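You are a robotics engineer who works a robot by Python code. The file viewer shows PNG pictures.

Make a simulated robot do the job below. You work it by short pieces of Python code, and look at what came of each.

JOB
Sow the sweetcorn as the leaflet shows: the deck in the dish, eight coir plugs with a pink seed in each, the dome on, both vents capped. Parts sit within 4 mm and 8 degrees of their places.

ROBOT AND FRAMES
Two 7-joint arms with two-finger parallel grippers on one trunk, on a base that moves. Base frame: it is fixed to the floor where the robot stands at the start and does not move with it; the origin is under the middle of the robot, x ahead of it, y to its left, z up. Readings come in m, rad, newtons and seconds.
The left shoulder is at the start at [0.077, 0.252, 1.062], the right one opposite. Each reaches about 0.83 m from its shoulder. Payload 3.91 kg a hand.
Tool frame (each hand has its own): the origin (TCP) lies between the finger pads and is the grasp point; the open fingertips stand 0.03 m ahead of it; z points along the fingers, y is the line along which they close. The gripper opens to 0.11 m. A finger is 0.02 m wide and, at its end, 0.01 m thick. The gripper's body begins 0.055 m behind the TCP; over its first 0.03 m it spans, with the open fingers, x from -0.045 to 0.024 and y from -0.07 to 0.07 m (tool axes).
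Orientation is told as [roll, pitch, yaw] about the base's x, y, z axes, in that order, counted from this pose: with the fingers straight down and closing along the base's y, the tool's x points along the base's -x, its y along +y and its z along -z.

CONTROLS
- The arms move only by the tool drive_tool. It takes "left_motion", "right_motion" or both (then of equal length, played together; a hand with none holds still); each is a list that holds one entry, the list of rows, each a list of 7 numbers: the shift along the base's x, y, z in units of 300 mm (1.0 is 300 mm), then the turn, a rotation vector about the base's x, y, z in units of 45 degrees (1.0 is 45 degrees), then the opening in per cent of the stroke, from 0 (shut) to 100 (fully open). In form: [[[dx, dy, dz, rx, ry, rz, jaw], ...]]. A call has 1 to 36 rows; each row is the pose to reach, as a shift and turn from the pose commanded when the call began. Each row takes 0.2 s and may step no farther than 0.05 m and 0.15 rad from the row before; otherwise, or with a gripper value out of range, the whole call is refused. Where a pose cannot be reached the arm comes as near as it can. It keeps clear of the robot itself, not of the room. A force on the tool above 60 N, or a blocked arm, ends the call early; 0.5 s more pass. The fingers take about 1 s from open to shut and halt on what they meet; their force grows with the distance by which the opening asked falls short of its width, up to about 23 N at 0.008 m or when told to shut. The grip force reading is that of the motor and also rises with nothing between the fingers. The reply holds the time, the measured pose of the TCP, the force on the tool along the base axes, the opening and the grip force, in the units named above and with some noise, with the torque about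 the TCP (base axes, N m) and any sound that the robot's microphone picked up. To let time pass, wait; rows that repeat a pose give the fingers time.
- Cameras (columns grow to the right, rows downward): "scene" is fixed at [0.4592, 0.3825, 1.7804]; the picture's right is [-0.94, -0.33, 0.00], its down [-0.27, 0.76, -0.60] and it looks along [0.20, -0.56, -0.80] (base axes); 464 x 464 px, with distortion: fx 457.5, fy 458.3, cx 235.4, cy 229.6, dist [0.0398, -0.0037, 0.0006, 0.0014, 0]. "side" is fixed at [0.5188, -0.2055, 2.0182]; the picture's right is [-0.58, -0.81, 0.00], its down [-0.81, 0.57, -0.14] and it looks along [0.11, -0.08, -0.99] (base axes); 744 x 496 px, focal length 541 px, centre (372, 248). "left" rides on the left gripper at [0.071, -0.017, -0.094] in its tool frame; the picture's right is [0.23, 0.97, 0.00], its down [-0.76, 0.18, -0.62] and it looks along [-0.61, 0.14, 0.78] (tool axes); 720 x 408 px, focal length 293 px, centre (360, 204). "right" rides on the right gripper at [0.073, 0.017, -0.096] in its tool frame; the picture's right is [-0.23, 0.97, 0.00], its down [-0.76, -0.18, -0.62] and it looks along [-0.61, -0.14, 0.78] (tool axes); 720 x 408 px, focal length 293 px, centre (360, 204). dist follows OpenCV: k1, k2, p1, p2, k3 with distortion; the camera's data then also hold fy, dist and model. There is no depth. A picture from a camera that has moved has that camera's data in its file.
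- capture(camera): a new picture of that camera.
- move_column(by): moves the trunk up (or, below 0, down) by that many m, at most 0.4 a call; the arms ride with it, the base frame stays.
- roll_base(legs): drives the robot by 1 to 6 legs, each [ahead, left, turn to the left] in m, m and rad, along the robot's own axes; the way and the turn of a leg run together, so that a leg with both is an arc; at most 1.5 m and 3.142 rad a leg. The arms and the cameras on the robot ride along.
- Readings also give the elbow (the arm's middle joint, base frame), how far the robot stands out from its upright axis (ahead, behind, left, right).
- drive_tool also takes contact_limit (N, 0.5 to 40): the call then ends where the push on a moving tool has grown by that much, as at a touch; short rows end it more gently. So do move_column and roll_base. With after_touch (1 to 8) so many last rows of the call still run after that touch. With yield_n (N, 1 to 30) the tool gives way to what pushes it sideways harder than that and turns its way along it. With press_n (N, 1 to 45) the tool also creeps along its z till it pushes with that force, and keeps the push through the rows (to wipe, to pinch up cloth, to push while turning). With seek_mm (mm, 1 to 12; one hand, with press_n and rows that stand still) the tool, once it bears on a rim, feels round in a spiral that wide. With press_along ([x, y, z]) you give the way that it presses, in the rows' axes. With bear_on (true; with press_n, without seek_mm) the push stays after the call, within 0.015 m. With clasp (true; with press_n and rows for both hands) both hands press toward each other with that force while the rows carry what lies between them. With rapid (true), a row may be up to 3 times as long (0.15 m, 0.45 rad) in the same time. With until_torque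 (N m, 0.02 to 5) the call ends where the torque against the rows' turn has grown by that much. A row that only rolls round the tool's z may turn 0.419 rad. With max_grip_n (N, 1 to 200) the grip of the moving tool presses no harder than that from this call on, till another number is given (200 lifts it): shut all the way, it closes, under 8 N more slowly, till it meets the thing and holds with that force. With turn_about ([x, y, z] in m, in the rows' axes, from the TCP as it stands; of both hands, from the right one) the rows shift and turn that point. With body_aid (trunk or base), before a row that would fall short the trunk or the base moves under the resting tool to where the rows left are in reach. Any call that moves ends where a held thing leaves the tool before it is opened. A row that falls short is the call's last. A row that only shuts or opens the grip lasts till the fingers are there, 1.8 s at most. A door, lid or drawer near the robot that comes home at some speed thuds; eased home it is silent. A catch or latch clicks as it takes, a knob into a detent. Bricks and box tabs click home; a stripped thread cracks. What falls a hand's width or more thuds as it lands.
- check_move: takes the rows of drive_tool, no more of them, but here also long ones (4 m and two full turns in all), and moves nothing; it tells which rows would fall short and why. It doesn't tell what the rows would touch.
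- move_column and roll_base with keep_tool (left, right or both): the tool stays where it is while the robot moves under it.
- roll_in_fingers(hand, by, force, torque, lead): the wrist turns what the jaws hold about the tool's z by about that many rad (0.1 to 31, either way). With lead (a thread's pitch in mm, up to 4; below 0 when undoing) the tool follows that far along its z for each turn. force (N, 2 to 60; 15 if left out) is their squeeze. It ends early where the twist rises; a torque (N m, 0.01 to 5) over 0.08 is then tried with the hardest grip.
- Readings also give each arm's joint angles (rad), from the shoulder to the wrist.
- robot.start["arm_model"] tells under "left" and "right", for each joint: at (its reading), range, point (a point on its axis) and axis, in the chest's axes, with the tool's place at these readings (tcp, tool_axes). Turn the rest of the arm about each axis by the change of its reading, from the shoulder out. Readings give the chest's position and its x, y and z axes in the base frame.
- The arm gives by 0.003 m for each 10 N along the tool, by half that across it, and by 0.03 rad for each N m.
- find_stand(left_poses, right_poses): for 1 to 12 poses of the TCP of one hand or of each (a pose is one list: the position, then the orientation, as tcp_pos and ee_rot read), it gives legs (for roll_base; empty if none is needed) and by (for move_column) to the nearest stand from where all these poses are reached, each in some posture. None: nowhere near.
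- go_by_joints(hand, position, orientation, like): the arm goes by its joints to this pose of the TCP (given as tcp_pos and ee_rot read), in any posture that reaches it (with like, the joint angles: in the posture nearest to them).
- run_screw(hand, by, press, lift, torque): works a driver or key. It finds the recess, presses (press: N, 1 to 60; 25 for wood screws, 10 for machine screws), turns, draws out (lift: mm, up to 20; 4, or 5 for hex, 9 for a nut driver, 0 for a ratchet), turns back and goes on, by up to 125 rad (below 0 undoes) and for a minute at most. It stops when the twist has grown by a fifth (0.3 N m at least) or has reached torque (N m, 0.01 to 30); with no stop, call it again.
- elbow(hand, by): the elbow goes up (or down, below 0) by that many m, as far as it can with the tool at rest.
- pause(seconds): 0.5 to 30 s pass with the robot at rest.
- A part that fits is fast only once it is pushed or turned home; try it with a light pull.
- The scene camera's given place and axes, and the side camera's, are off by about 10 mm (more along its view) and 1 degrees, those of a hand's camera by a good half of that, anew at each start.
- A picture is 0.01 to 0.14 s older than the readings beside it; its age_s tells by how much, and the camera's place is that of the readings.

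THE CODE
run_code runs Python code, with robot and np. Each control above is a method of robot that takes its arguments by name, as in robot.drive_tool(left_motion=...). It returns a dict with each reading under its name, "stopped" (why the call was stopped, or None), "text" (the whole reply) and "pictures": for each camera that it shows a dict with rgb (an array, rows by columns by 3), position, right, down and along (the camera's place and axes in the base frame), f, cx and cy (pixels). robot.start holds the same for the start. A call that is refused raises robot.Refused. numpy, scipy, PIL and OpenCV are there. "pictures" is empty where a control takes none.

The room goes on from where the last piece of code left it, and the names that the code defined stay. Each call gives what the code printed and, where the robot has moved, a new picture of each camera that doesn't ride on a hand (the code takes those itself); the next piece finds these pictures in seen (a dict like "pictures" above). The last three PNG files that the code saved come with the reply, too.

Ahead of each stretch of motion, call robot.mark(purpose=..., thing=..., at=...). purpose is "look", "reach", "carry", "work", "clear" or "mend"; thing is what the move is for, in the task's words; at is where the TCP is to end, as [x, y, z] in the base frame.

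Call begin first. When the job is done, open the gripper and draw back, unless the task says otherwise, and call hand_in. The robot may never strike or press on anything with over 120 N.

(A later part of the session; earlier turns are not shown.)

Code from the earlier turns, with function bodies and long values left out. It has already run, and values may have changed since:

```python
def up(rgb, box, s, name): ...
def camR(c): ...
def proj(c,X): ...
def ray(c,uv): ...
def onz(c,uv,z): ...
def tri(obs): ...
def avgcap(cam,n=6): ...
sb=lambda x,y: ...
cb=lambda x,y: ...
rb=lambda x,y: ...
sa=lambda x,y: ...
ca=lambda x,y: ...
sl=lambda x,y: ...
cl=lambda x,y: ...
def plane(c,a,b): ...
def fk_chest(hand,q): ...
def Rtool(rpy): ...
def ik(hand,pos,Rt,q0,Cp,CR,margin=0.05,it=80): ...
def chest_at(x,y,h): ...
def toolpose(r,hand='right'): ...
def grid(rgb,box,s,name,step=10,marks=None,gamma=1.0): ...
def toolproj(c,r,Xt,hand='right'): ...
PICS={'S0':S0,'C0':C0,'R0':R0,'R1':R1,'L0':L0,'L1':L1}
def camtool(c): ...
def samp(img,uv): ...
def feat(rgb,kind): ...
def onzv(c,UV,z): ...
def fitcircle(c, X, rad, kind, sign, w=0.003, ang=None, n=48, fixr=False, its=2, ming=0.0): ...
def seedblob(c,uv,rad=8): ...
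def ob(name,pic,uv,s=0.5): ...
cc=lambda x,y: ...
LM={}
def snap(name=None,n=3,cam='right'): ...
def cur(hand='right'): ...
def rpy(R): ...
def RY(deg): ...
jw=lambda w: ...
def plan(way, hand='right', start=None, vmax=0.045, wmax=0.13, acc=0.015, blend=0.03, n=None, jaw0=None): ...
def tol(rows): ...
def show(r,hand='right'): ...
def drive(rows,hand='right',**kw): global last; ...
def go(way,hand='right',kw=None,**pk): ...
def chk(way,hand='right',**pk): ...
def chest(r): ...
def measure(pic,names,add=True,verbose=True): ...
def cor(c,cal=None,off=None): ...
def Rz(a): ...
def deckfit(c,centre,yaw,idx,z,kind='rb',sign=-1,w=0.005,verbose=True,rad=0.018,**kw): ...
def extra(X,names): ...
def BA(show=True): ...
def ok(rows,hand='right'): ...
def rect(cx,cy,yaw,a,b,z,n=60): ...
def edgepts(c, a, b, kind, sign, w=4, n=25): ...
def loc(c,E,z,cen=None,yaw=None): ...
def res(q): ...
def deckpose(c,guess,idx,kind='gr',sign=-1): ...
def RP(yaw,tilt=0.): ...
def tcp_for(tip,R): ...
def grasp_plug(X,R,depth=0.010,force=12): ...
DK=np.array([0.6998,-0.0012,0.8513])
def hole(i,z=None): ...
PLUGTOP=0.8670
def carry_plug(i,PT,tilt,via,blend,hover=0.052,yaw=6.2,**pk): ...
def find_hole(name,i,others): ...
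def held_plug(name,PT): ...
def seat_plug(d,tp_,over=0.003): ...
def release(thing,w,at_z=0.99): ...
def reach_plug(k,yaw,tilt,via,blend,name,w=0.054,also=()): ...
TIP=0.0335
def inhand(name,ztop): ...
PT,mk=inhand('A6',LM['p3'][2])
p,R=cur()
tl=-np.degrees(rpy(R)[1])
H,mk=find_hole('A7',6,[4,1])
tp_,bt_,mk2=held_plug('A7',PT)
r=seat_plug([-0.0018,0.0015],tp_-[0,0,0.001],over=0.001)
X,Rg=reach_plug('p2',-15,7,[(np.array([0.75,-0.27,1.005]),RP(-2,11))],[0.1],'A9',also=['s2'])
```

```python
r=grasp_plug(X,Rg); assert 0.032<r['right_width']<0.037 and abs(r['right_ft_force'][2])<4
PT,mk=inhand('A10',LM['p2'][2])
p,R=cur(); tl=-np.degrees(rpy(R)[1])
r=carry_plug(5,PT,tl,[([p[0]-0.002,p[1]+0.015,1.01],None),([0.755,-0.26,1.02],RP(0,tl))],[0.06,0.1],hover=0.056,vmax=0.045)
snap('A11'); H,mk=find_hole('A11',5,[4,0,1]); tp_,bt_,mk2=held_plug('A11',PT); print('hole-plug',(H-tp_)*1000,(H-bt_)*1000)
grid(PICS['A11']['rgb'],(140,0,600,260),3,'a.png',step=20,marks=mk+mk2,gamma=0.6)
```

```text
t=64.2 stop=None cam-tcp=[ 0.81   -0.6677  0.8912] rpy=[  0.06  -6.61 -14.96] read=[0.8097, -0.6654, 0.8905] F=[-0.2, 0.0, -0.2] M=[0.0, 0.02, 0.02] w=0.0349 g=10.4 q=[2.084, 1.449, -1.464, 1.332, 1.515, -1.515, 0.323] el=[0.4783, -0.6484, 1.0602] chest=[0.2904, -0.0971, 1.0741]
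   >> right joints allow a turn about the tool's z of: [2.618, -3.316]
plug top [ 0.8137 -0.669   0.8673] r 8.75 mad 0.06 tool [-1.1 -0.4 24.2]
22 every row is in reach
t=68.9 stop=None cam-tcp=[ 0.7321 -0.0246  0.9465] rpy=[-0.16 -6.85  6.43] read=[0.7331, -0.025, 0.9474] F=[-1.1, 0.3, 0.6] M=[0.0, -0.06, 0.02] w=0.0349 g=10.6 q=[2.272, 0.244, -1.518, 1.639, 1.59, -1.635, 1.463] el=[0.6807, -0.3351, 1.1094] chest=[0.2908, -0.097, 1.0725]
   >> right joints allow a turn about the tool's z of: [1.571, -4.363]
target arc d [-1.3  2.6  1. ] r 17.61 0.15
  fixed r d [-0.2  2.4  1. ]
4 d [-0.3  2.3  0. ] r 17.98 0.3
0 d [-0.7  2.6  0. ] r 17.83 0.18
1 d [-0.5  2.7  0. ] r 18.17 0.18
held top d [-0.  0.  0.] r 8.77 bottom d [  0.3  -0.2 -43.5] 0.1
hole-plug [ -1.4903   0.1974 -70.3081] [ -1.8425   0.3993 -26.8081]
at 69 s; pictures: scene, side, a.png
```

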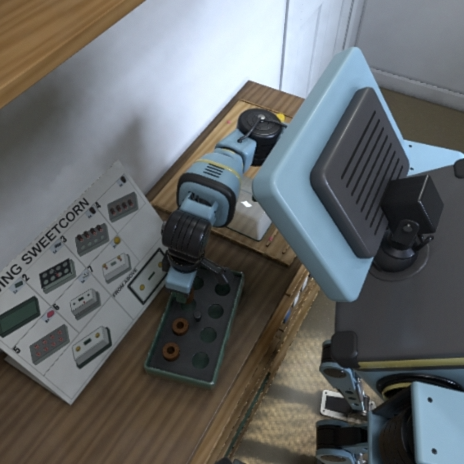

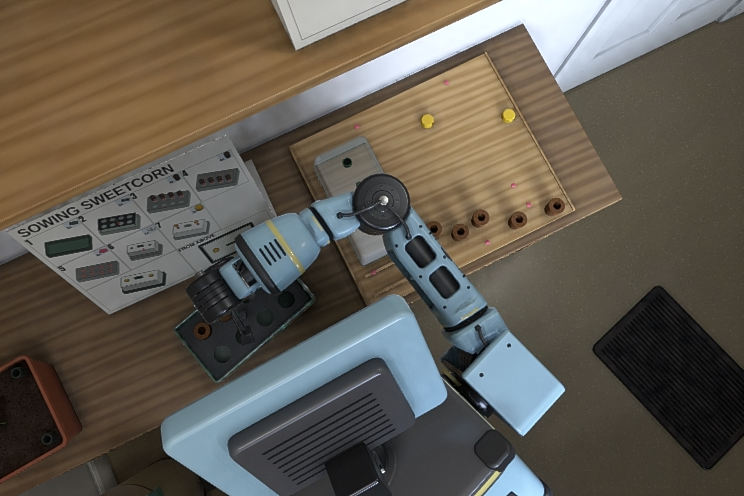

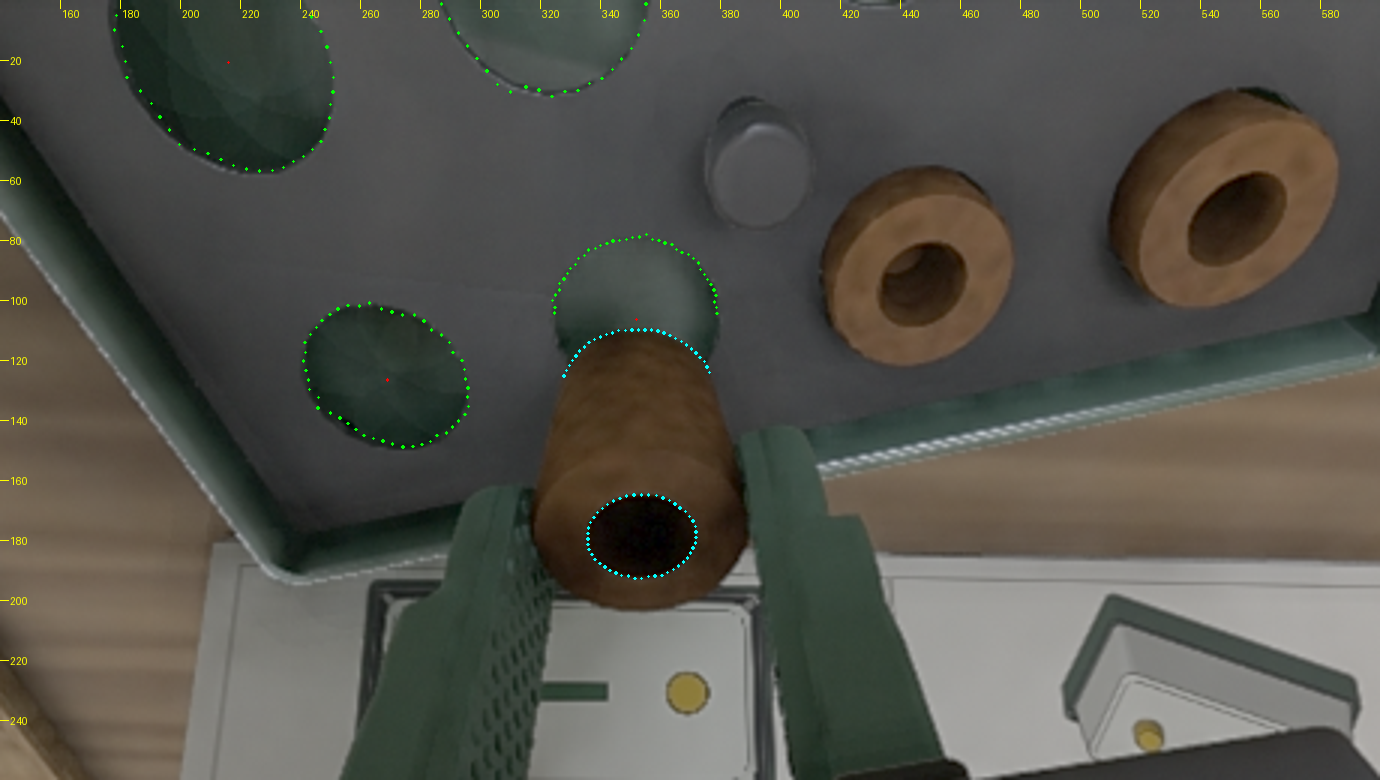

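```python
r=seat_plug([-0.0016,0.0003],tp_,over=0.0005)
snap('A12'); held_plug('A12',PT); grid(PICS['A12']['rgb'],(140,40,640,300),2.8,'a.png',step=20,gamma=0.6)
for k in ['p4','p5','p6','p7','p8','s3','s4','s5','s6','s7','s8']: print(k,LM[k])
for uv in [(160,465),(205,475),(110,490)]: print('bin',onz(cor('S0'),uv,0.0),onz(cor('S0'),uv,0.5))
```

```text
t=72.4 stop=stopped in row 12 (right hand): the force on the tool changed by as much as was asked; the commanded pose now lies on the row's line, as far along as the tool got cam-tcp=[ 0.7302 -0.0242  0.8893] rpy=[ 0.03 -6.91  6.47] read=[0.7299, -0.0232, 0.8912] F=[0.3, 0.5, 0.3] M=[0.01, -0.03, -0.02] w=0.0349 g=10.7 q=[2.19, 0.248, -1.595, 1.67, 1.506, -1.546, 1.492] el=[0.6836, -0.3343, 1.0824] chest=[0.2901, -0.096, 1.0743]
   >> right joints allow a turn about the tool's z of: [1.571, -4.363]
   >> stopped in row 12 (right hand): the force on the tool changed by as much as was asked; the commanded pose now lies on the row's line, as far along as the tool got
went down 57.3 of 55.6
held top d [-0.1  0.   0. ] r 8.75 bottom d [ -0.4  -3.  -43.5] 0.49
p4 [ 0.6177 -0.4348  0.8673]
p5 [ 0.5802 -0.4781  0.8673]
p6 [ 0.5795 -0.5328  0.8673]
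p7 [ 0.529  -0.5969  0.8673]
p8 [ 0.5064 -0.681   0.8673]
s3 [ 0.5985 -0.6471  0.8263]
s4 [ 0.5434 -0.6484  0.8264]
s5 [ 0.5286 -0.5214  0.8264]
s6 [ 0.5537 -0.4047  0.834 ]
s7 [ 0.5598 -0.3606  0.834 ]
s8 [ 0.6184 -0.2763  0.834 ]
bin [0.5615 0.6956 0.    ] [0.5517 0.4703 0.5   ]
bin [0.4409 0.5825 0.    ] [0.461  0.3853 0.5   ]
bin [0.5914 0.8854 0.    ] [0.5742 0.613  0.5   ]
at 72 s; pictures: scene, side, a.png
```

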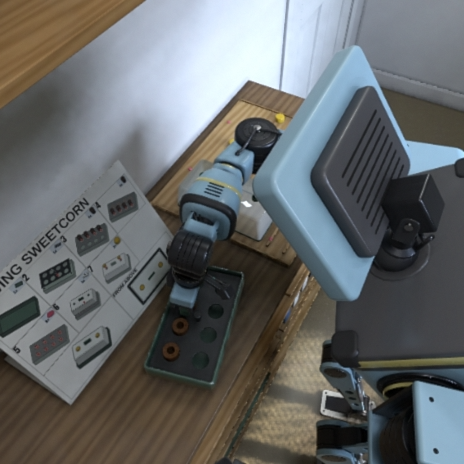

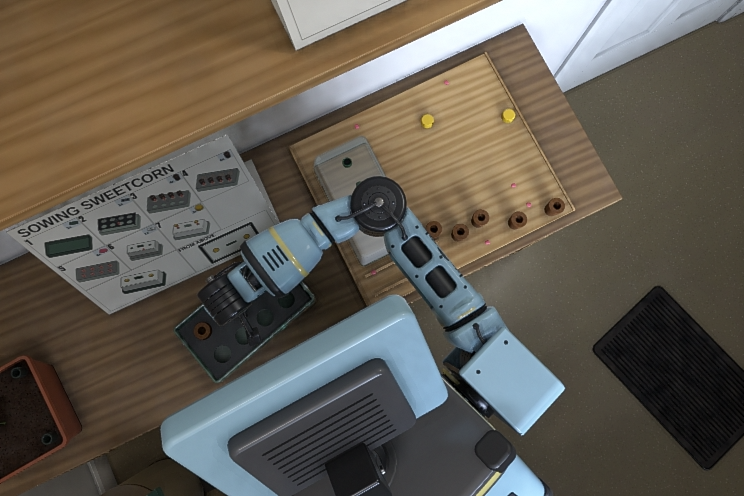

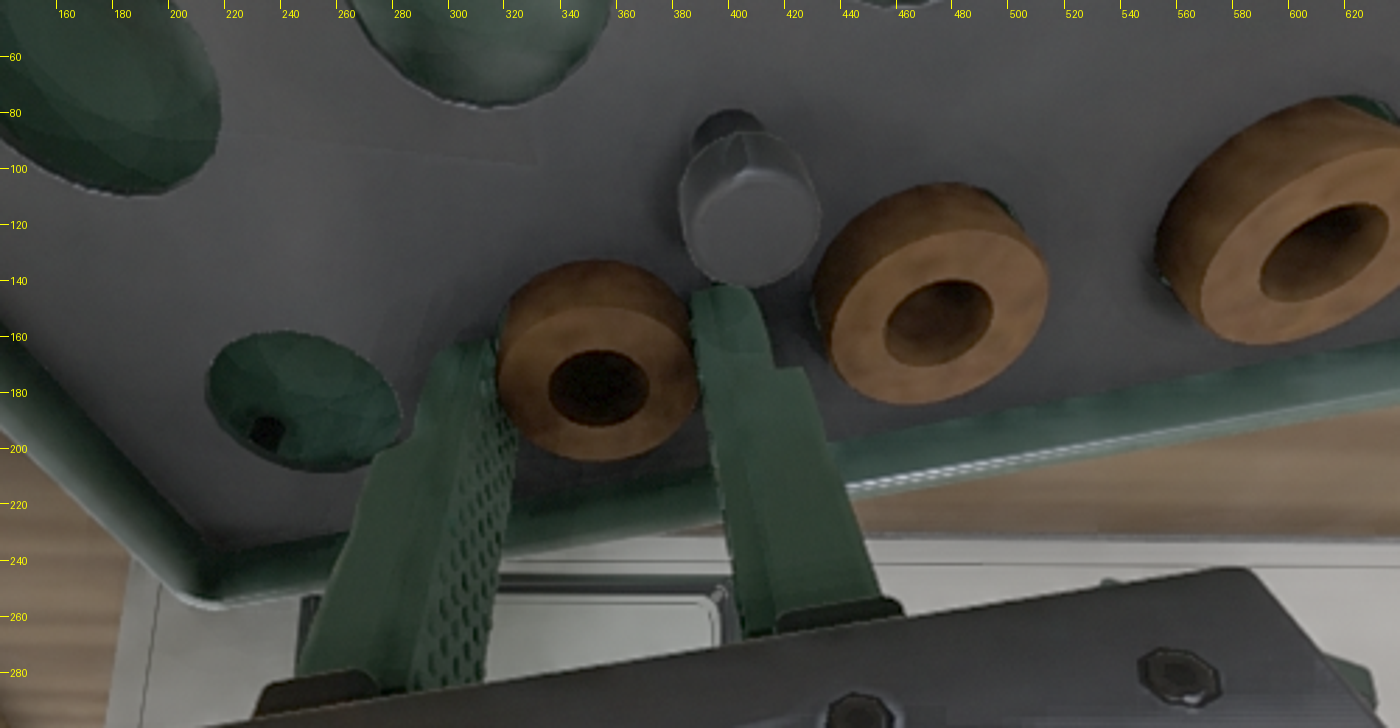

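```python
release('coir plug',0.044)
p,R=cur(); Rg=RP(30,0); q=LM['p4']+[0.093,-0.07,0]
way=[([p[0],p[1],0.997],None,None),([0.72,-0.33,1.005],RP(22,2),jw(0.05)),([q[0],q[1],0.985],Rg,jw(0.054))]
rows=plan(way,vmax=0.044,acc=0.008,blend=[0.06,0.08]); k_,t_=ok(rows); print(len(rows),t_); assert k_
robot.mark(purpose='reach',thing='coir plug',at=[float(a) for a in tcp_for(LM['p4']+[0,0,-0.010],Rg)])
drive(rows)
last=r=robot.roll_base(legs=[[-0.079,0.0855,0.0]]); show(r); print(r['robot x, y, heading'])
snap('B1'); o,mk=measure('B1',['p4'],add=False)
grid(PICS['B1']['rgb'],(0,0,720,408),2,'a.png',step=50,marks=mk+[(proj(cor('B1'),np.array([LM[k] for k in ['p5','p6','s6','s7','s8','v2']])),'red')],gamma=0.8)
```

```text
t=73.0 stop=None cam-tcp=[ 0.7302 -0.0243  0.8891] rpy=[ 0.03 -6.89  6.47] read=[0.7299, -0.0233, 0.8911] F=[0.0, 0.3, 0.0] M=[0.02, 0.01, -0.01] w=0.0439 g=0.0 q=[2.19, 0.248, -1.595, 1.67, 1.506, -1.546, 1.492] el=[0.6836, -0.3343, 1.0824] chest=[0.2902, -0.096, 1.0743]
   >> right joints allow a turn about the tool's z of: [1.571, -4.363]
18 every row is in reach
t=77.2 stop=None cam-tcp=[ 0.7108 -0.507   0.9865] rpy=[ 0.09 -0.04 29.72] read=[0.7099, -0.5055, 0.9874] F=[-0.3, 0.3, 0.7] M=[0.0, 0.0, 0.0] w=0.0538 g=0.1 q=[2.244, 1.506, -1.333, 1.946, 1.712, -1.89, 0.127] el=[0.4601, -0.6566, 1.0753] chest=[0.2901, -0.096, 1.0746]
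   >> right joints allow a turn about the tool's z of: [2.793, -3.142]
t=79.0 stop=None cam-tcp=[ 0.6188 -0.4352  0.9873] rpy=[ 0.09 -0.08 29.89] read=[0.6182, -0.4335, 0.9872] F=[-0.5, -0.2, 0.1] M=[0.01, 0.01, -0.02] w=0.0538 g=0.1 q=[2.244, 1.504, -1.333, 1.948, 1.712, -1.89, 0.129] el=[0.3687, -0.5866, 1.0758] chest=[0.1975, -0.0268, 1.0755]
[0.1381, -0.0391, 0.185]
p4 [ 0.618  -0.4332  0.8673] d(mm) [0.3 1.6] r 8.43 mad 0.07 42
at 79 s; pictures: scene, side, a.png
```

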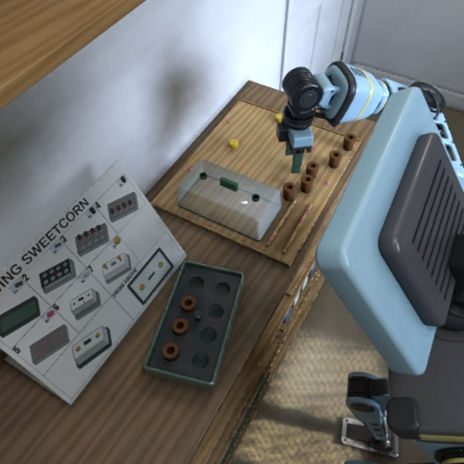

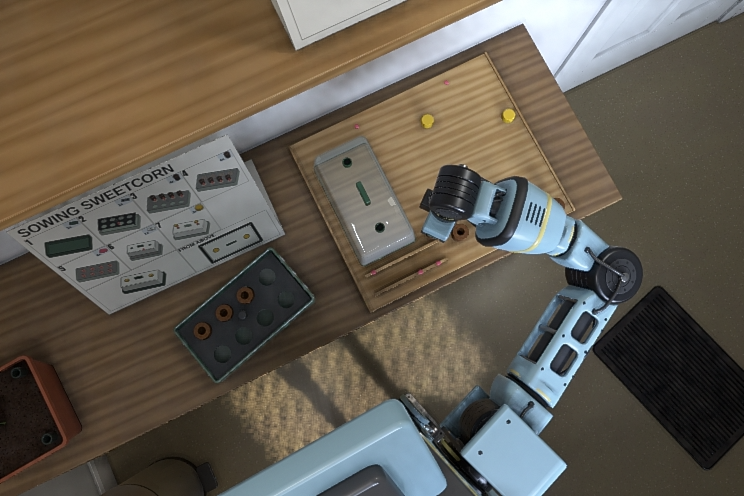

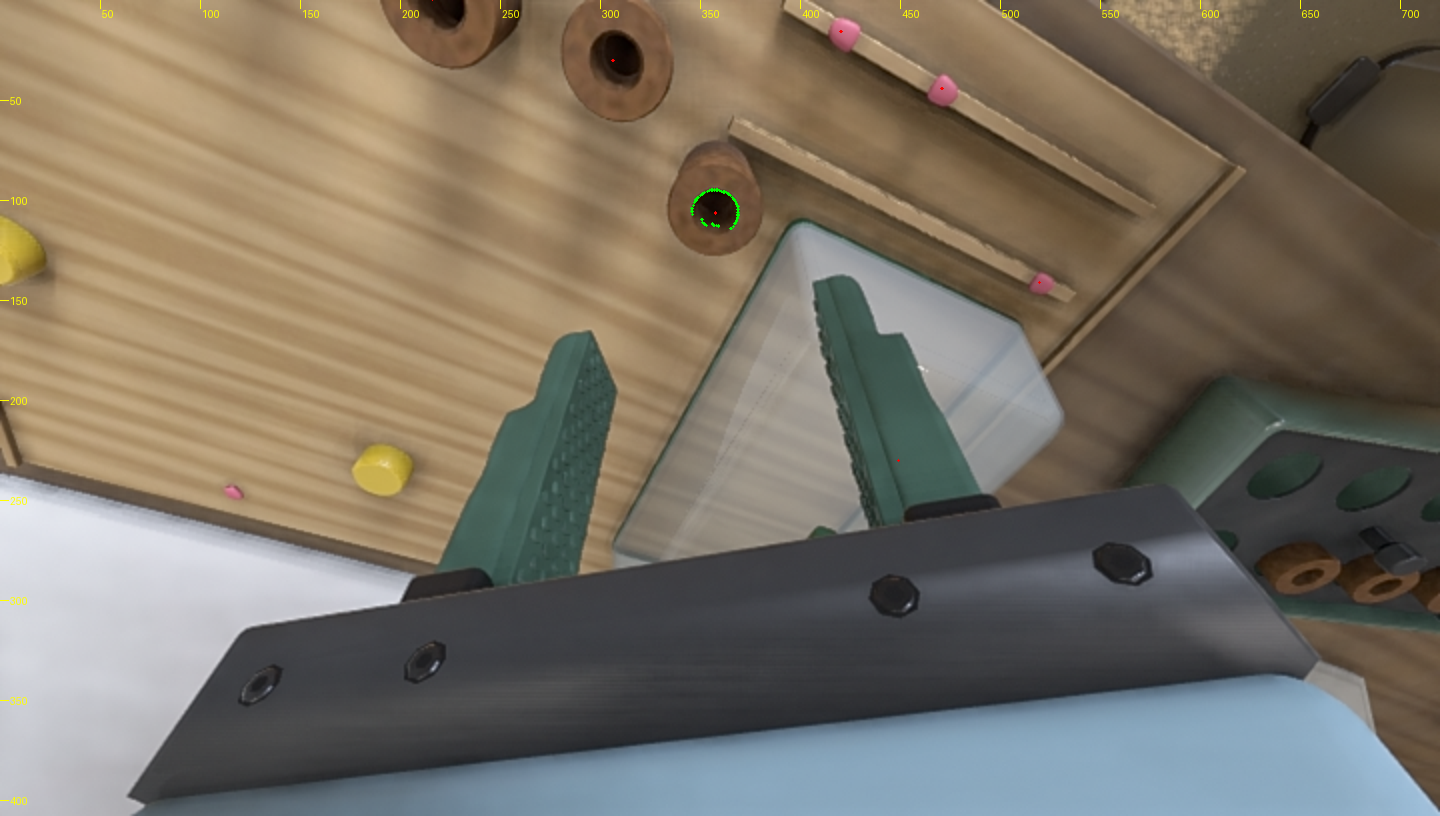

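```python
X=o['p4']['X']; print('dome corner',onz(cor('B1'),(400,109),0.824)-X)
Rg=RP(30,0); tg=tcp_for(X+[0,0,-0.010],Rg)
robot.mark(purpose='reach',thing='coir plug',at=[float(a) for a in tg])
rows=plan([(tg+[0,0,0.04],Rg,jw(0.052)),(tg,Rg,jw(0.047))],vmax=0.02,acc=0.004); rows+=[rows[-1][:],rows[-1][:6]+[0]]
r=drive(rows,max_grip_n=12); assert 0.032<r['right_width']<0.037 and abs(r['right_ft_force'][2])<4
PT,mk=inhand('B2',LM['p4'][2])
p,R=cur(); tl=-np.degrees(rpy(R)[1])
r=carry_plug(4,PT,tl,[([p[0],p[1],1.005],None),([0.65,-0.28,1.012],RP(17,tl))],[0.035,0.08],hover=0.056,vmax=0.042)
snap('B3'); H,mk=find_hole('B3',4,[0,1]); tp_,bt_,mk2=held_plug('B3',PT); print('hole-plug',(H-tp_)*1000,(H-bt_)*1000)
grid(PICS['B3']['rgb'],(200,0,660,260),3,'a.png',step=20,marks=mk+mk2,gamma=0.6)
```

```text
dome corner [ 0.0064  0.0415 -0.0433]
t=81.9 stop=None cam-tcp=[ 0.6178 -0.4349  0.8911] rpy=[ 0.1   0.14 29.9 ] read=[0.6171, -0.4338, 0.8912] F=[0.0, -0.3, 0.5] M=[0.01, -0.01, -0.01] w=0.0353 g=7.1 q=[2.051, 1.557, -1.435, 2.011, 1.595, -1.623, 0.117] el=[0.3554, -0.5921, 1.0628] chest=[0.1975, -0.0269, 1.0755]
   >> right joints allow a turn about the tool's z of: [2.793, -2.967]
plug top [ 0.6176 -0.4353  0.8673] r 8.68 mad 0.05 tool [ 0.3 -0.2 23.8]
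17 every row is in reach
t=85.7 stop=None cam-tcp=[ 0.741  -0.0841  0.9462] rpy=[-0.22  0.16  6.51] read=[0.7413, -0.0829, 0.9474] F=[0.1, -1.1, 0.5] M=[0.01, 0.0, -0.02] w=0.035 g=10.9 q=[2.238, 0.49, -1.524, 1.428, 1.653, -1.686, 1.014] el=[0.5862, -0.3452, 1.1029] chest=[0.1971, -0.0258, 1.0765]
   >> right joints allow a turn about the tool's z of: [1.92, -4.014]
target arc d [-1.8  0.5  1. ] r 18.01 0.1
  fixed r d [-1.2  0.3  1. ]
0 d [-1.6  0.6  0. ] r 18.19 0.16
1 d [-1.5  0.9  0. ] r 18.09 0.16
held top d [-0.1  0.   0. ] r 8.7 bottom d [  0.3  -0.4 -43.5] 0.13
hole-plug [ -0.6809   0.3362 -70.0493] [ -1.1005   0.7614 -26.5493]
at 86 s; pictures: scene, side, a.png
```

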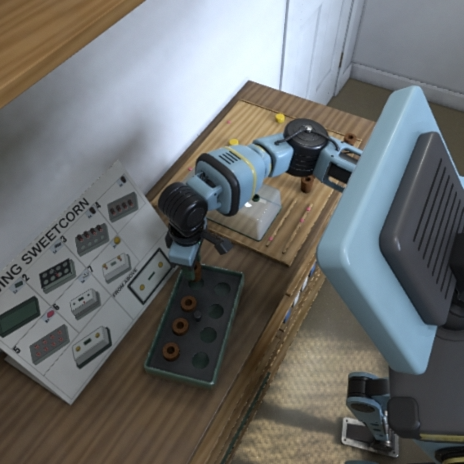

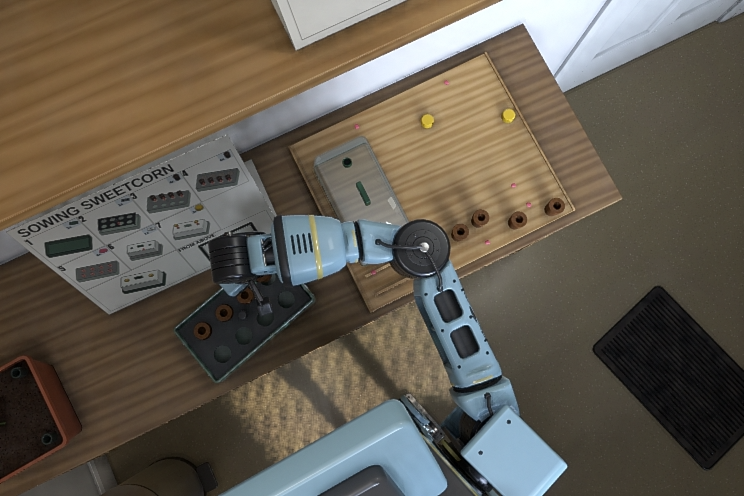

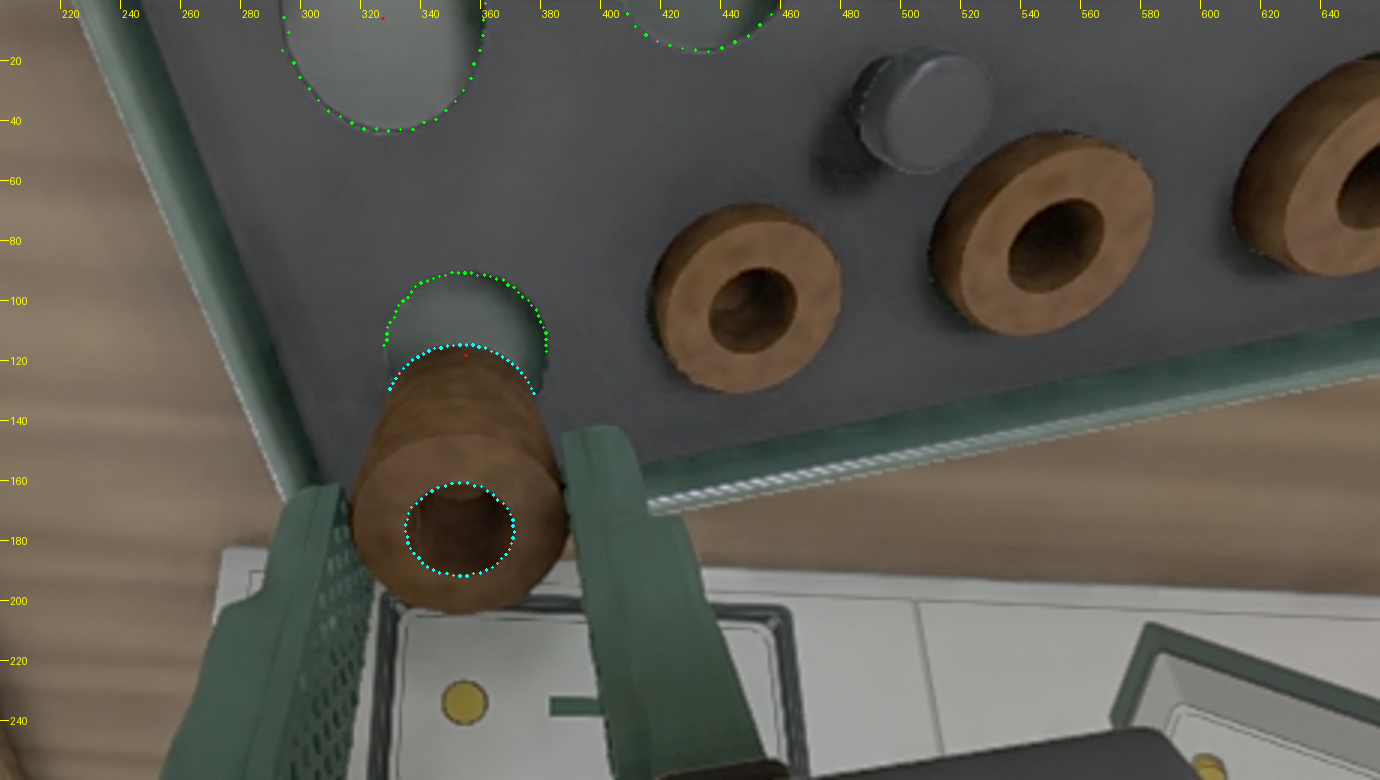

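```python
def seat_plug(d,tp_,over=0.0005):
    p,R=cur(); dz=tp_[2]-PLUGTOP
    robot.mark(purpose='carry',thing='coir plug',at=[float(a) for a in p+[d[0],d[1],-dz]])
    r=go([(p+[d[0],d[1],-0.012],None,0),(p+[d[0],d[1],-dz-over],None,0)],vmax=0.005,acc=0.004,blend=0.004,kw=dict(contact_limit=3))
    q,_=cur(); print('went down',round((p[2]-q[2])*1000,1),'of',round(dz*1000,1)); assert p[2]-q[2]>dz-0.004; return r
seat_plug([-0.0011,0.0005],tp_)
snap('B4'); grid(PICS['B4']['rgb'],(200,40,660,300),2,'b.png',step=20,gamma=0.6)
release('coir plug',0.044)
X,Rg=reach_plug('p5',50,0,[(np.array([0.64,-0.30,1.0]),RP(35,0))],[0.08],'B5',w=0.052,also=['p6'])
```

```text
t=88.5 stop=None cam-tcp=[ 0.7406 -0.0824  0.8917] rpy=[-0.3   0.25  6.44] read=[0.7393, -0.0816, 0.891] F=[0.4, -0.2, -0.7] M=[-0.02, -0.02, -0.02] w=0.035 g=11.1 q=[2.145, 0.501, -1.546, 1.454, 1.581, -1.609, 1.025] el=[0.5855, -0.3467, 1.0703] chest=[0.1971, -0.0258, 1.0765]
   >> right joints allow a turn about the tool's z of: [1.92, -4.014]
went down 54.5 of 55.3
t=89.3 stop=None cam-tcp=[ 0.7407 -0.0817  0.8912] rpy=[-0.22  0.31  5.96] read=[0.7391, -0.0815, 0.891] F=[-0.1, 0.2, 0.5] M=[-0.03, -0.01, 0.01] w=0.0439 g=0.0 q=[2.145, 0.501, -1.545, 1.454, 1.581, -1.609, 1.033] el=[0.5855, -0.3467, 1.0703] chest=[0.197, -0.0258, 1.0765]
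   >> right joints allow a turn about the tool's z of: [1.92, -4.014]
18 every row is in reach
t=93.3 stop=None cam-tcp=[ 0.5786 -0.4802  0.9317] rpy=[ 0.24 -0.37 50.29] read=[0.5799, -0.4786, 0.9328] F=[-0.3, 0.2, -0.5] M=[0.04, -0.01, 0.02] w=0.0513 g=0.1 q=[2.168, 1.719, -1.41, 2.042, 1.662, -1.74, -0.365] el=[0.3001, -0.6033, 1.0688] chest=[0.1969, -0.0268, 1.0736]
   >> right joints allow a turn about the tool's z of: [3.316, -2.618]
p5 [ 0.5785 -0.4775  0.8673] d(mm) [-1.7  0.6] r 8.48 mad 0.07 34
p6 [ 0.5765 -0.5313  0.8673] d(mm) [-3.   1.6] r 6.95 mad 0.25 39
at 93 s; pictures: scene, side, b.png, a.png
```

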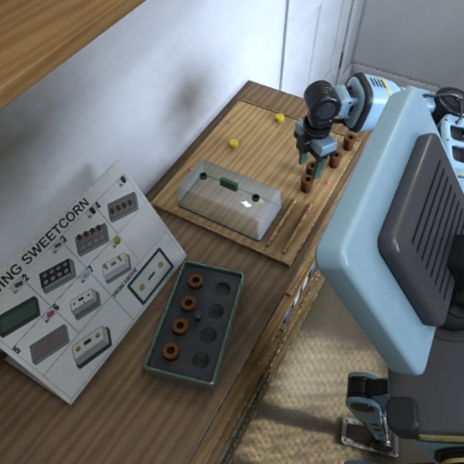

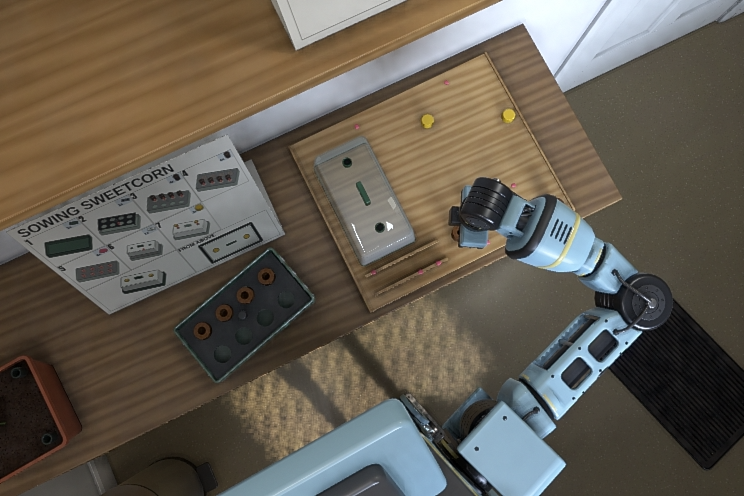

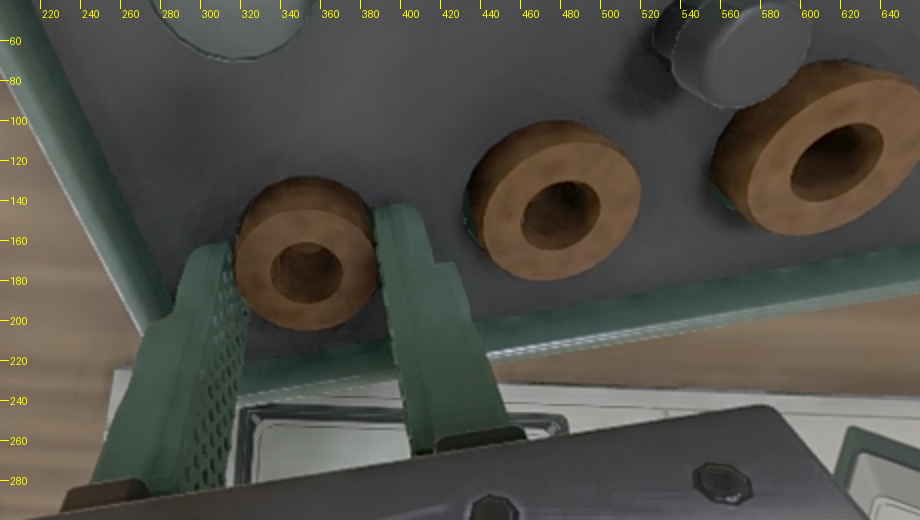

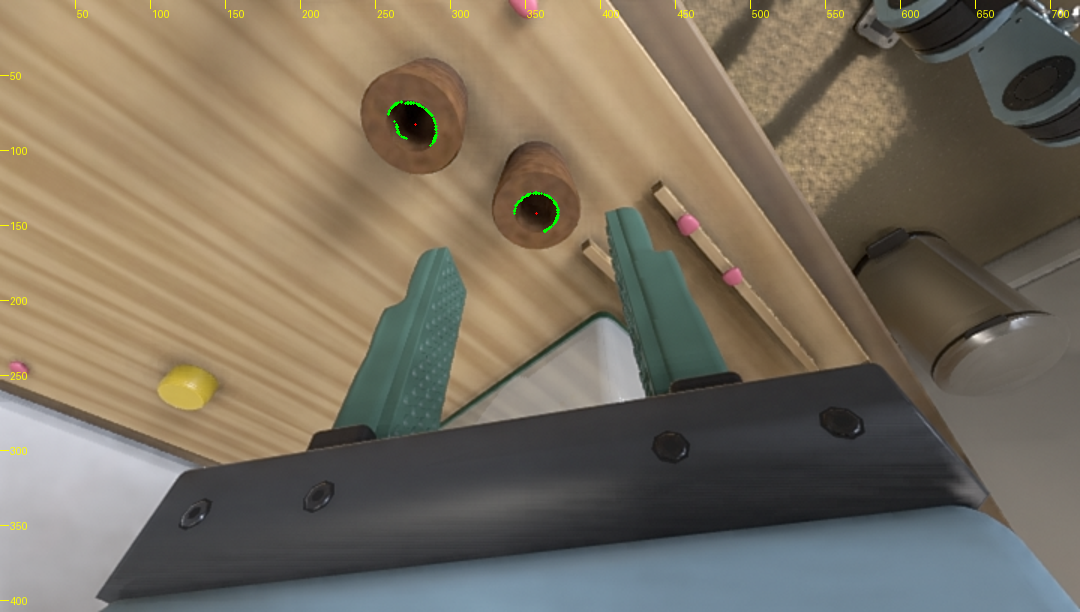

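```python
def carry_near(i,PT,hover=0.056,yaw=6.2):
    p,R=cur(); tl=-np.degrees(rpy(R)[1]); y0=np.degrees(rpy(R)[2]); Rt=RP(yaw,tl); tg=hole(i,PLUGTOP+hover)-Rt@PT
    cands=[]
    f=lambda a: RP(y0+(yaw-y0)*a,tl)
    cands.append(([([p[0],p[1]+0.01,1.005],None,0),([0.635,-0.30,1.012],f(0.6),0)],[0.05,0.08]))
    for xm in (0.61,0.64,0.67):
        cands.append(([([p[0],p[1],0.955],None,0),([xm,max(p[1]+0.02,-0.48),0.965],f(0.2),0),([xm+0.01,-0.42,1.012],f(0.4),0),([0.66,-0.26,1.012],f(0.7),0)],[0.025,0.04,0.04,0.08]))
    for way,bl in cands:
        way=way+[([tg[0],tg[1]-0.015,0.995],Rt,0),(tg,Rt,0)]
        rows=plan(way,vmax=0.043,acc=0.008,blend=bl+[0.05]); k_,t_=ok(rows); print(len(rows),t_[:100])
        if k_: break
    assert k_
    robot.mark(purpose='carry',thing='coir plug',at=[float(a) for a in tg-[0,0,hover]])
    return drive(rows)
r=grasp_plug(X,Rg); assert 0.032<r['right_width']<0.037 and abs(r['right_ft_force'][2])<4
PT,mk=inhand('B6',LM['p5'][2])
r=carry_near(3,PT)
snap('B7'); H,mk=find_hole('B7',3,[2,1]); tp_,bt_,mk2=held_plug('B7',PT); print('hole-plug',(H-tp_)*1000,(H-bt_)*1000)
grid(PICS['B7']['rgb'],(60,30,520,290),3,'a.png',step=20,marks=mk+mk2,gamma=0.6)
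```

```text
t=95.7 stop=None cam-tcp=[ 0.578  -0.4779  0.8898] rpy=[-0.09 -0.07 50.02] read=[0.5793, -0.4772, 0.8916] F=[0.5, 0.5, -0.4] M=[0.01, 0.01, 0.0] w=0.0336 g=10.8 q=[2.089, 1.731, -1.473, 2.07, 1.602, -1.614, -0.351] el=[0.2974, -0.6024, 1.0648] chest=[0.197, -0.0267, 1.0736]
   >> right joints allow a turn about the tool's z of: [3.316, -2.618]
plug top [ 0.5779 -0.4778  0.8673] r 8.49 mad 0.08 tool [ 0.1  0.1 22.5]
21 every row is in reach
t=100.3 stop=None cam-tcp=[0.658  0.0835 0.9456] rpy=[-0.01 -0.01  6.24] read=[0.6571, 0.0837, 0.9465] F=[0.2, 0.0, 0.0] M=[0.0, -0.04, -0.03] w=0.0336 g=10.6 q=[2.262, 0.101, -1.531, 1.342, 1.684, -1.653, 1.323] el=[0.5876, -0.2137, 1.1077] chest=[0.1968, -0.026, 1.0758]
   >> right joints allow a turn about the tool's z of: [1.745, -4.189]
target arc d [-1.   2.3  1. ] r 18.0 0.13
  fixed r d [-0.5  2.2  1. ]
2 d [-1.2  2.6  0. ] r 17.78 0.18
1 d [-1.6  2.2  0. ] r 17.65 0.28
held top d [ 0.1 -0.   0. ] r 8.57 bottom d [  0.9  -0.1 -43.5] 0.1
hole-plug [ -0.1256   0.6513 -70.7985] [ -0.8619   0.7845 -27.2985]
at 100 s; pictures: scene, side, a.png
```

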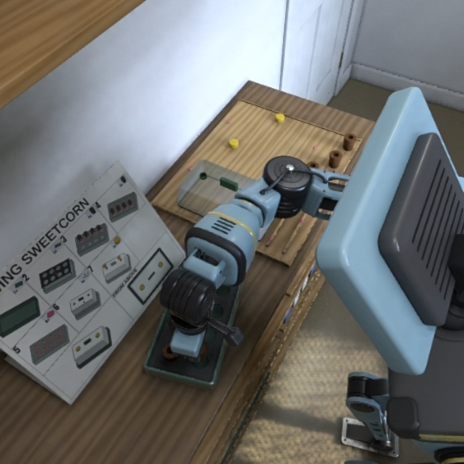

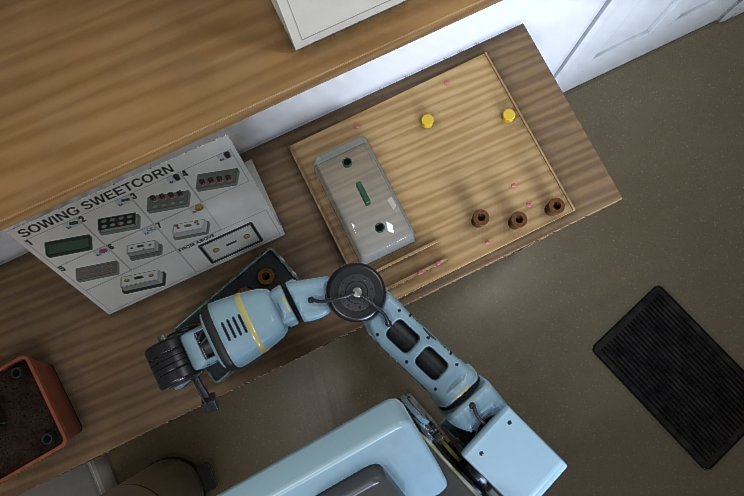

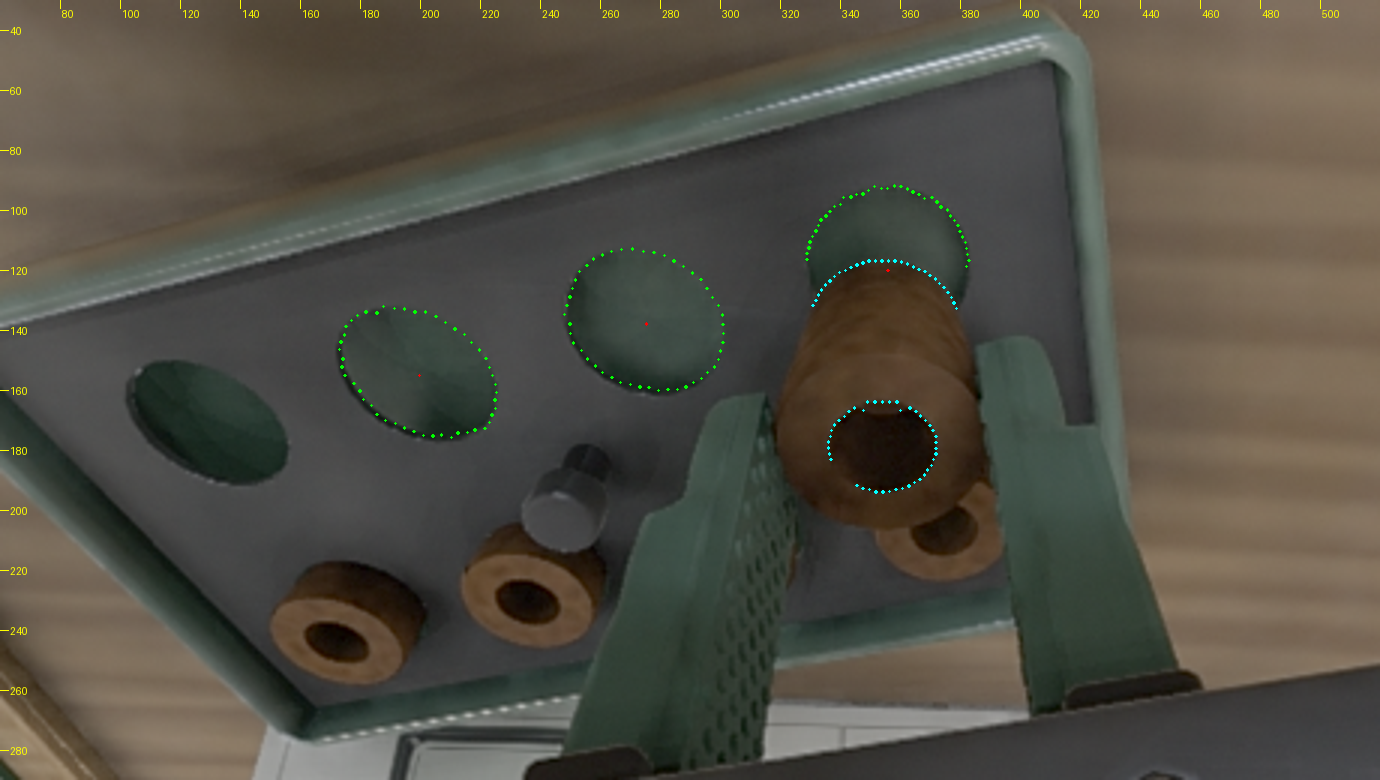

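```python
seat_plug([-0.001,0.0007],tp_)
snap('B8'); grid(PICS['B8']['rgb'],(100,40,560,300),2,'b.png',step=20,gamma=0.6)
release('coir plug',0.044)
X,Rg=reach_plug('p6',0,0,[(np.array([0.63,-0.28,1.0]),RP(3,0))],[0.1],'B9',w=0.054)
```

```text
t=103.2 stop=None cam-tcp=[0.6593 0.0827 0.8909] rpy=[-0.15 -0.04  6.25] read=[0.6586, 0.0852, 0.8924] F=[-0.4, 0.1, -0.3] M=[0.0, -0.01, 0.03] w=0.0336 g=10.4 q=[2.171, 0.106, -1.571, 1.363, 1.607, -1.585, 1.332] el=[0.5916, -0.216, 1.0781] chest=[0.1967, -0.0259, 1.0758]
   >> right joints allow a turn about the tool's z of: [1.571, -4.189]
went down 54.7 of 56.1
t=103.8 stop=None cam-tcp=[0.6586 0.0836 0.891 ] rpy=[-0.07  0.01  6.35] read=[0.6567, 0.0843, 0.8921] F=[0.0, 1.0, -0.2] M=[-0.04, 0.0, -0.01] w=0.0436 g=0.1 q=[2.171, 0.108, -1.571, 1.368, 1.607, -1.583, 1.335] el=[0.5904, -0.2174, 1.0783] chest=[0.1967, -0.026, 1.0758]
   >> right joints allow a turn about the tool's z of: [1.571, -4.189]
22 every row is in reach
t=108.7 stop=None cam-tcp=[ 0.5811 -0.532   0.9316] rpy=[-0.04  0.06 -0.13] read=[0.5803, -0.5306, 0.9335] F=[0.2, 0.0, -0.4] M=[0.03, -0.03, -0.02] w=0.0539 g=0.0 q=[2.208, 1.763, -1.442, 1.92, 1.627, -1.765, 0.347] el=[0.2884, -0.6037, 1.064] chest=[0.1973, -0.0268, 1.0711]
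   >> right joints allow a turn about the tool's z of: [2.618, -3.316]
p6 [ 0.5802 -0.5326  0.8673] d(mm) [0.7 0.2] r 8.59 mad 0.06 28
at 109 s; pictures: scene, side, b.png, a.png
```

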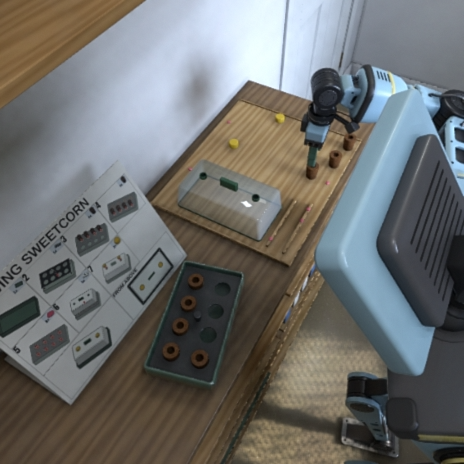

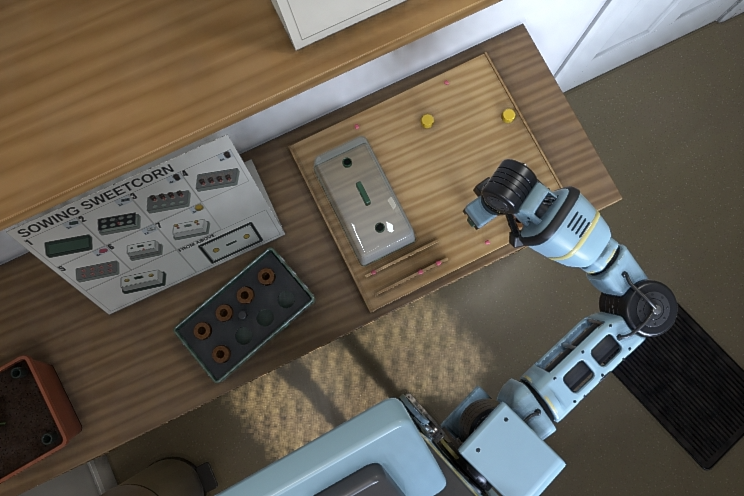

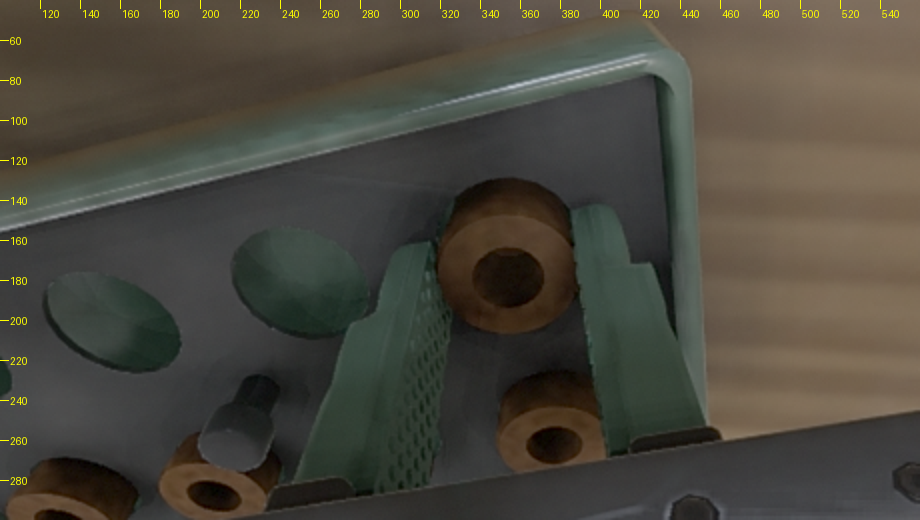

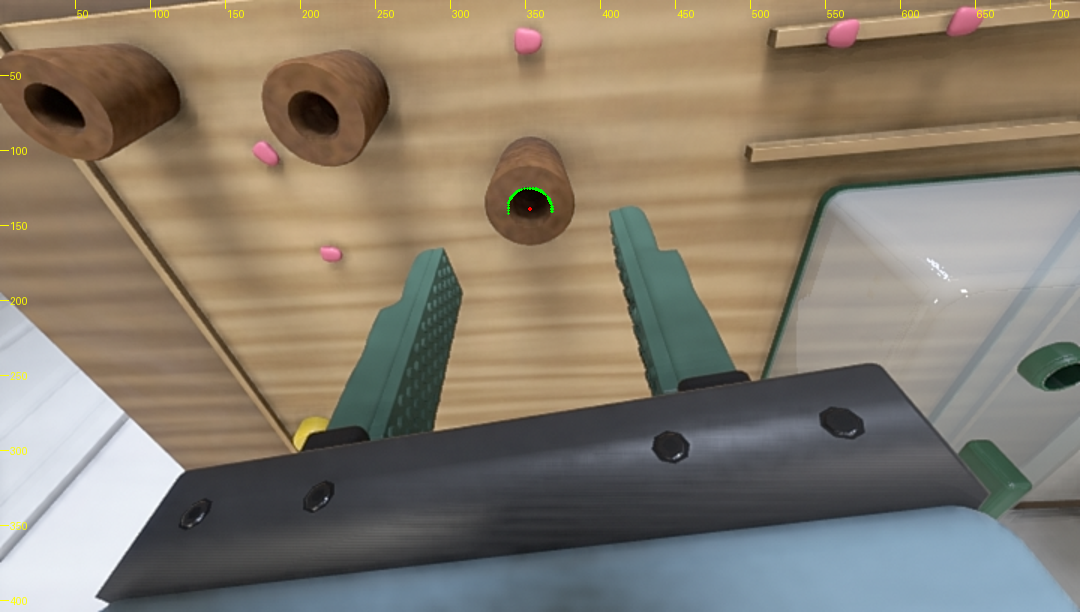

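```python
r=grasp_plug(X,Rg); assert 0.032<r['right_width']<0.037 and abs(r['right_ft_force'][2])<4
PT,mk=inhand('B10',LM['p6'][2])
DK=DK+[-0.0008,0.0012,0]
r=carry_near(2,PT)
snap('B11'); H,mk=find_hole('B11',2,[1,0]); tp_,bt_,mk2=held_plug('B11',PT); print('hole-plug',(H-tp_)*1000,(H-bt_)*1000)
grid(PICS['B11']['rgb'],(120,30,580,290),3,'a.png',step=20,marks=mk+mk2,gamma=0.6)
```

```text
t=111.1 stop=None cam-tcp=[ 0.5783 -0.5331  0.8913] rpy=[ 0.01  0.14 -0.05] read=[0.5781, -0.5314, 0.8916] F=[-0.8, -1.1, 1.9] M=[0.04, -0.02, 0.0] w=0.0347 g=10.7 q=[2.138, 1.785, -1.51, 1.939, 1.592, -1.632, 0.339] el=[0.2756, -0.6059, 1.061] chest=[0.1971, -0.0268, 1.0711]
   >> right joints allow a turn about the tool's z of: [2.618, -3.316]
plug top [ 0.5791 -0.5332  0.8673] r 8.67 mad 0.05 tool [-0.9 -0.1 24. ]
21 every row is in reach
t=115.8 stop=None cam-tcp=[0.6636 0.0262 0.9465] rpy=[0.01 0.17 6.24] read=[0.664, 0.0263, 0.9482] F=[-0.9, -0.7, -0.4] M=[-0.04, 0.0, 0.0] w=0.0347 g=10.4 q=[2.225, 0.271, -1.491, 1.508, 1.66, -1.682, 1.323] el=[0.59, -0.2723, 1.1033] chest=[0.1974, -0.0267, 1.0772]
   >> right joints allow a turn about the tool's z of: [1.745, -4.189]
target arc d [-0.3  0.9  1. ] r 18.14 0.13
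  fixed r d [0.3 0.7 1. ]
1 d [-0.5  1.   0. ] r 17.78 0.19
0 d [-0.5  0.8  0. ] r 17.69 0.27
held top d [-0.3  0.   0. ] r 8.62 bottom d [  0.2  -0.3 -43.5] 0.17
hole-plug [  0.0074  -0.0929 -70.1691] [ -0.4985   0.1905 -26.6691]
at 116 s; pictures: scene, side, a.png
```

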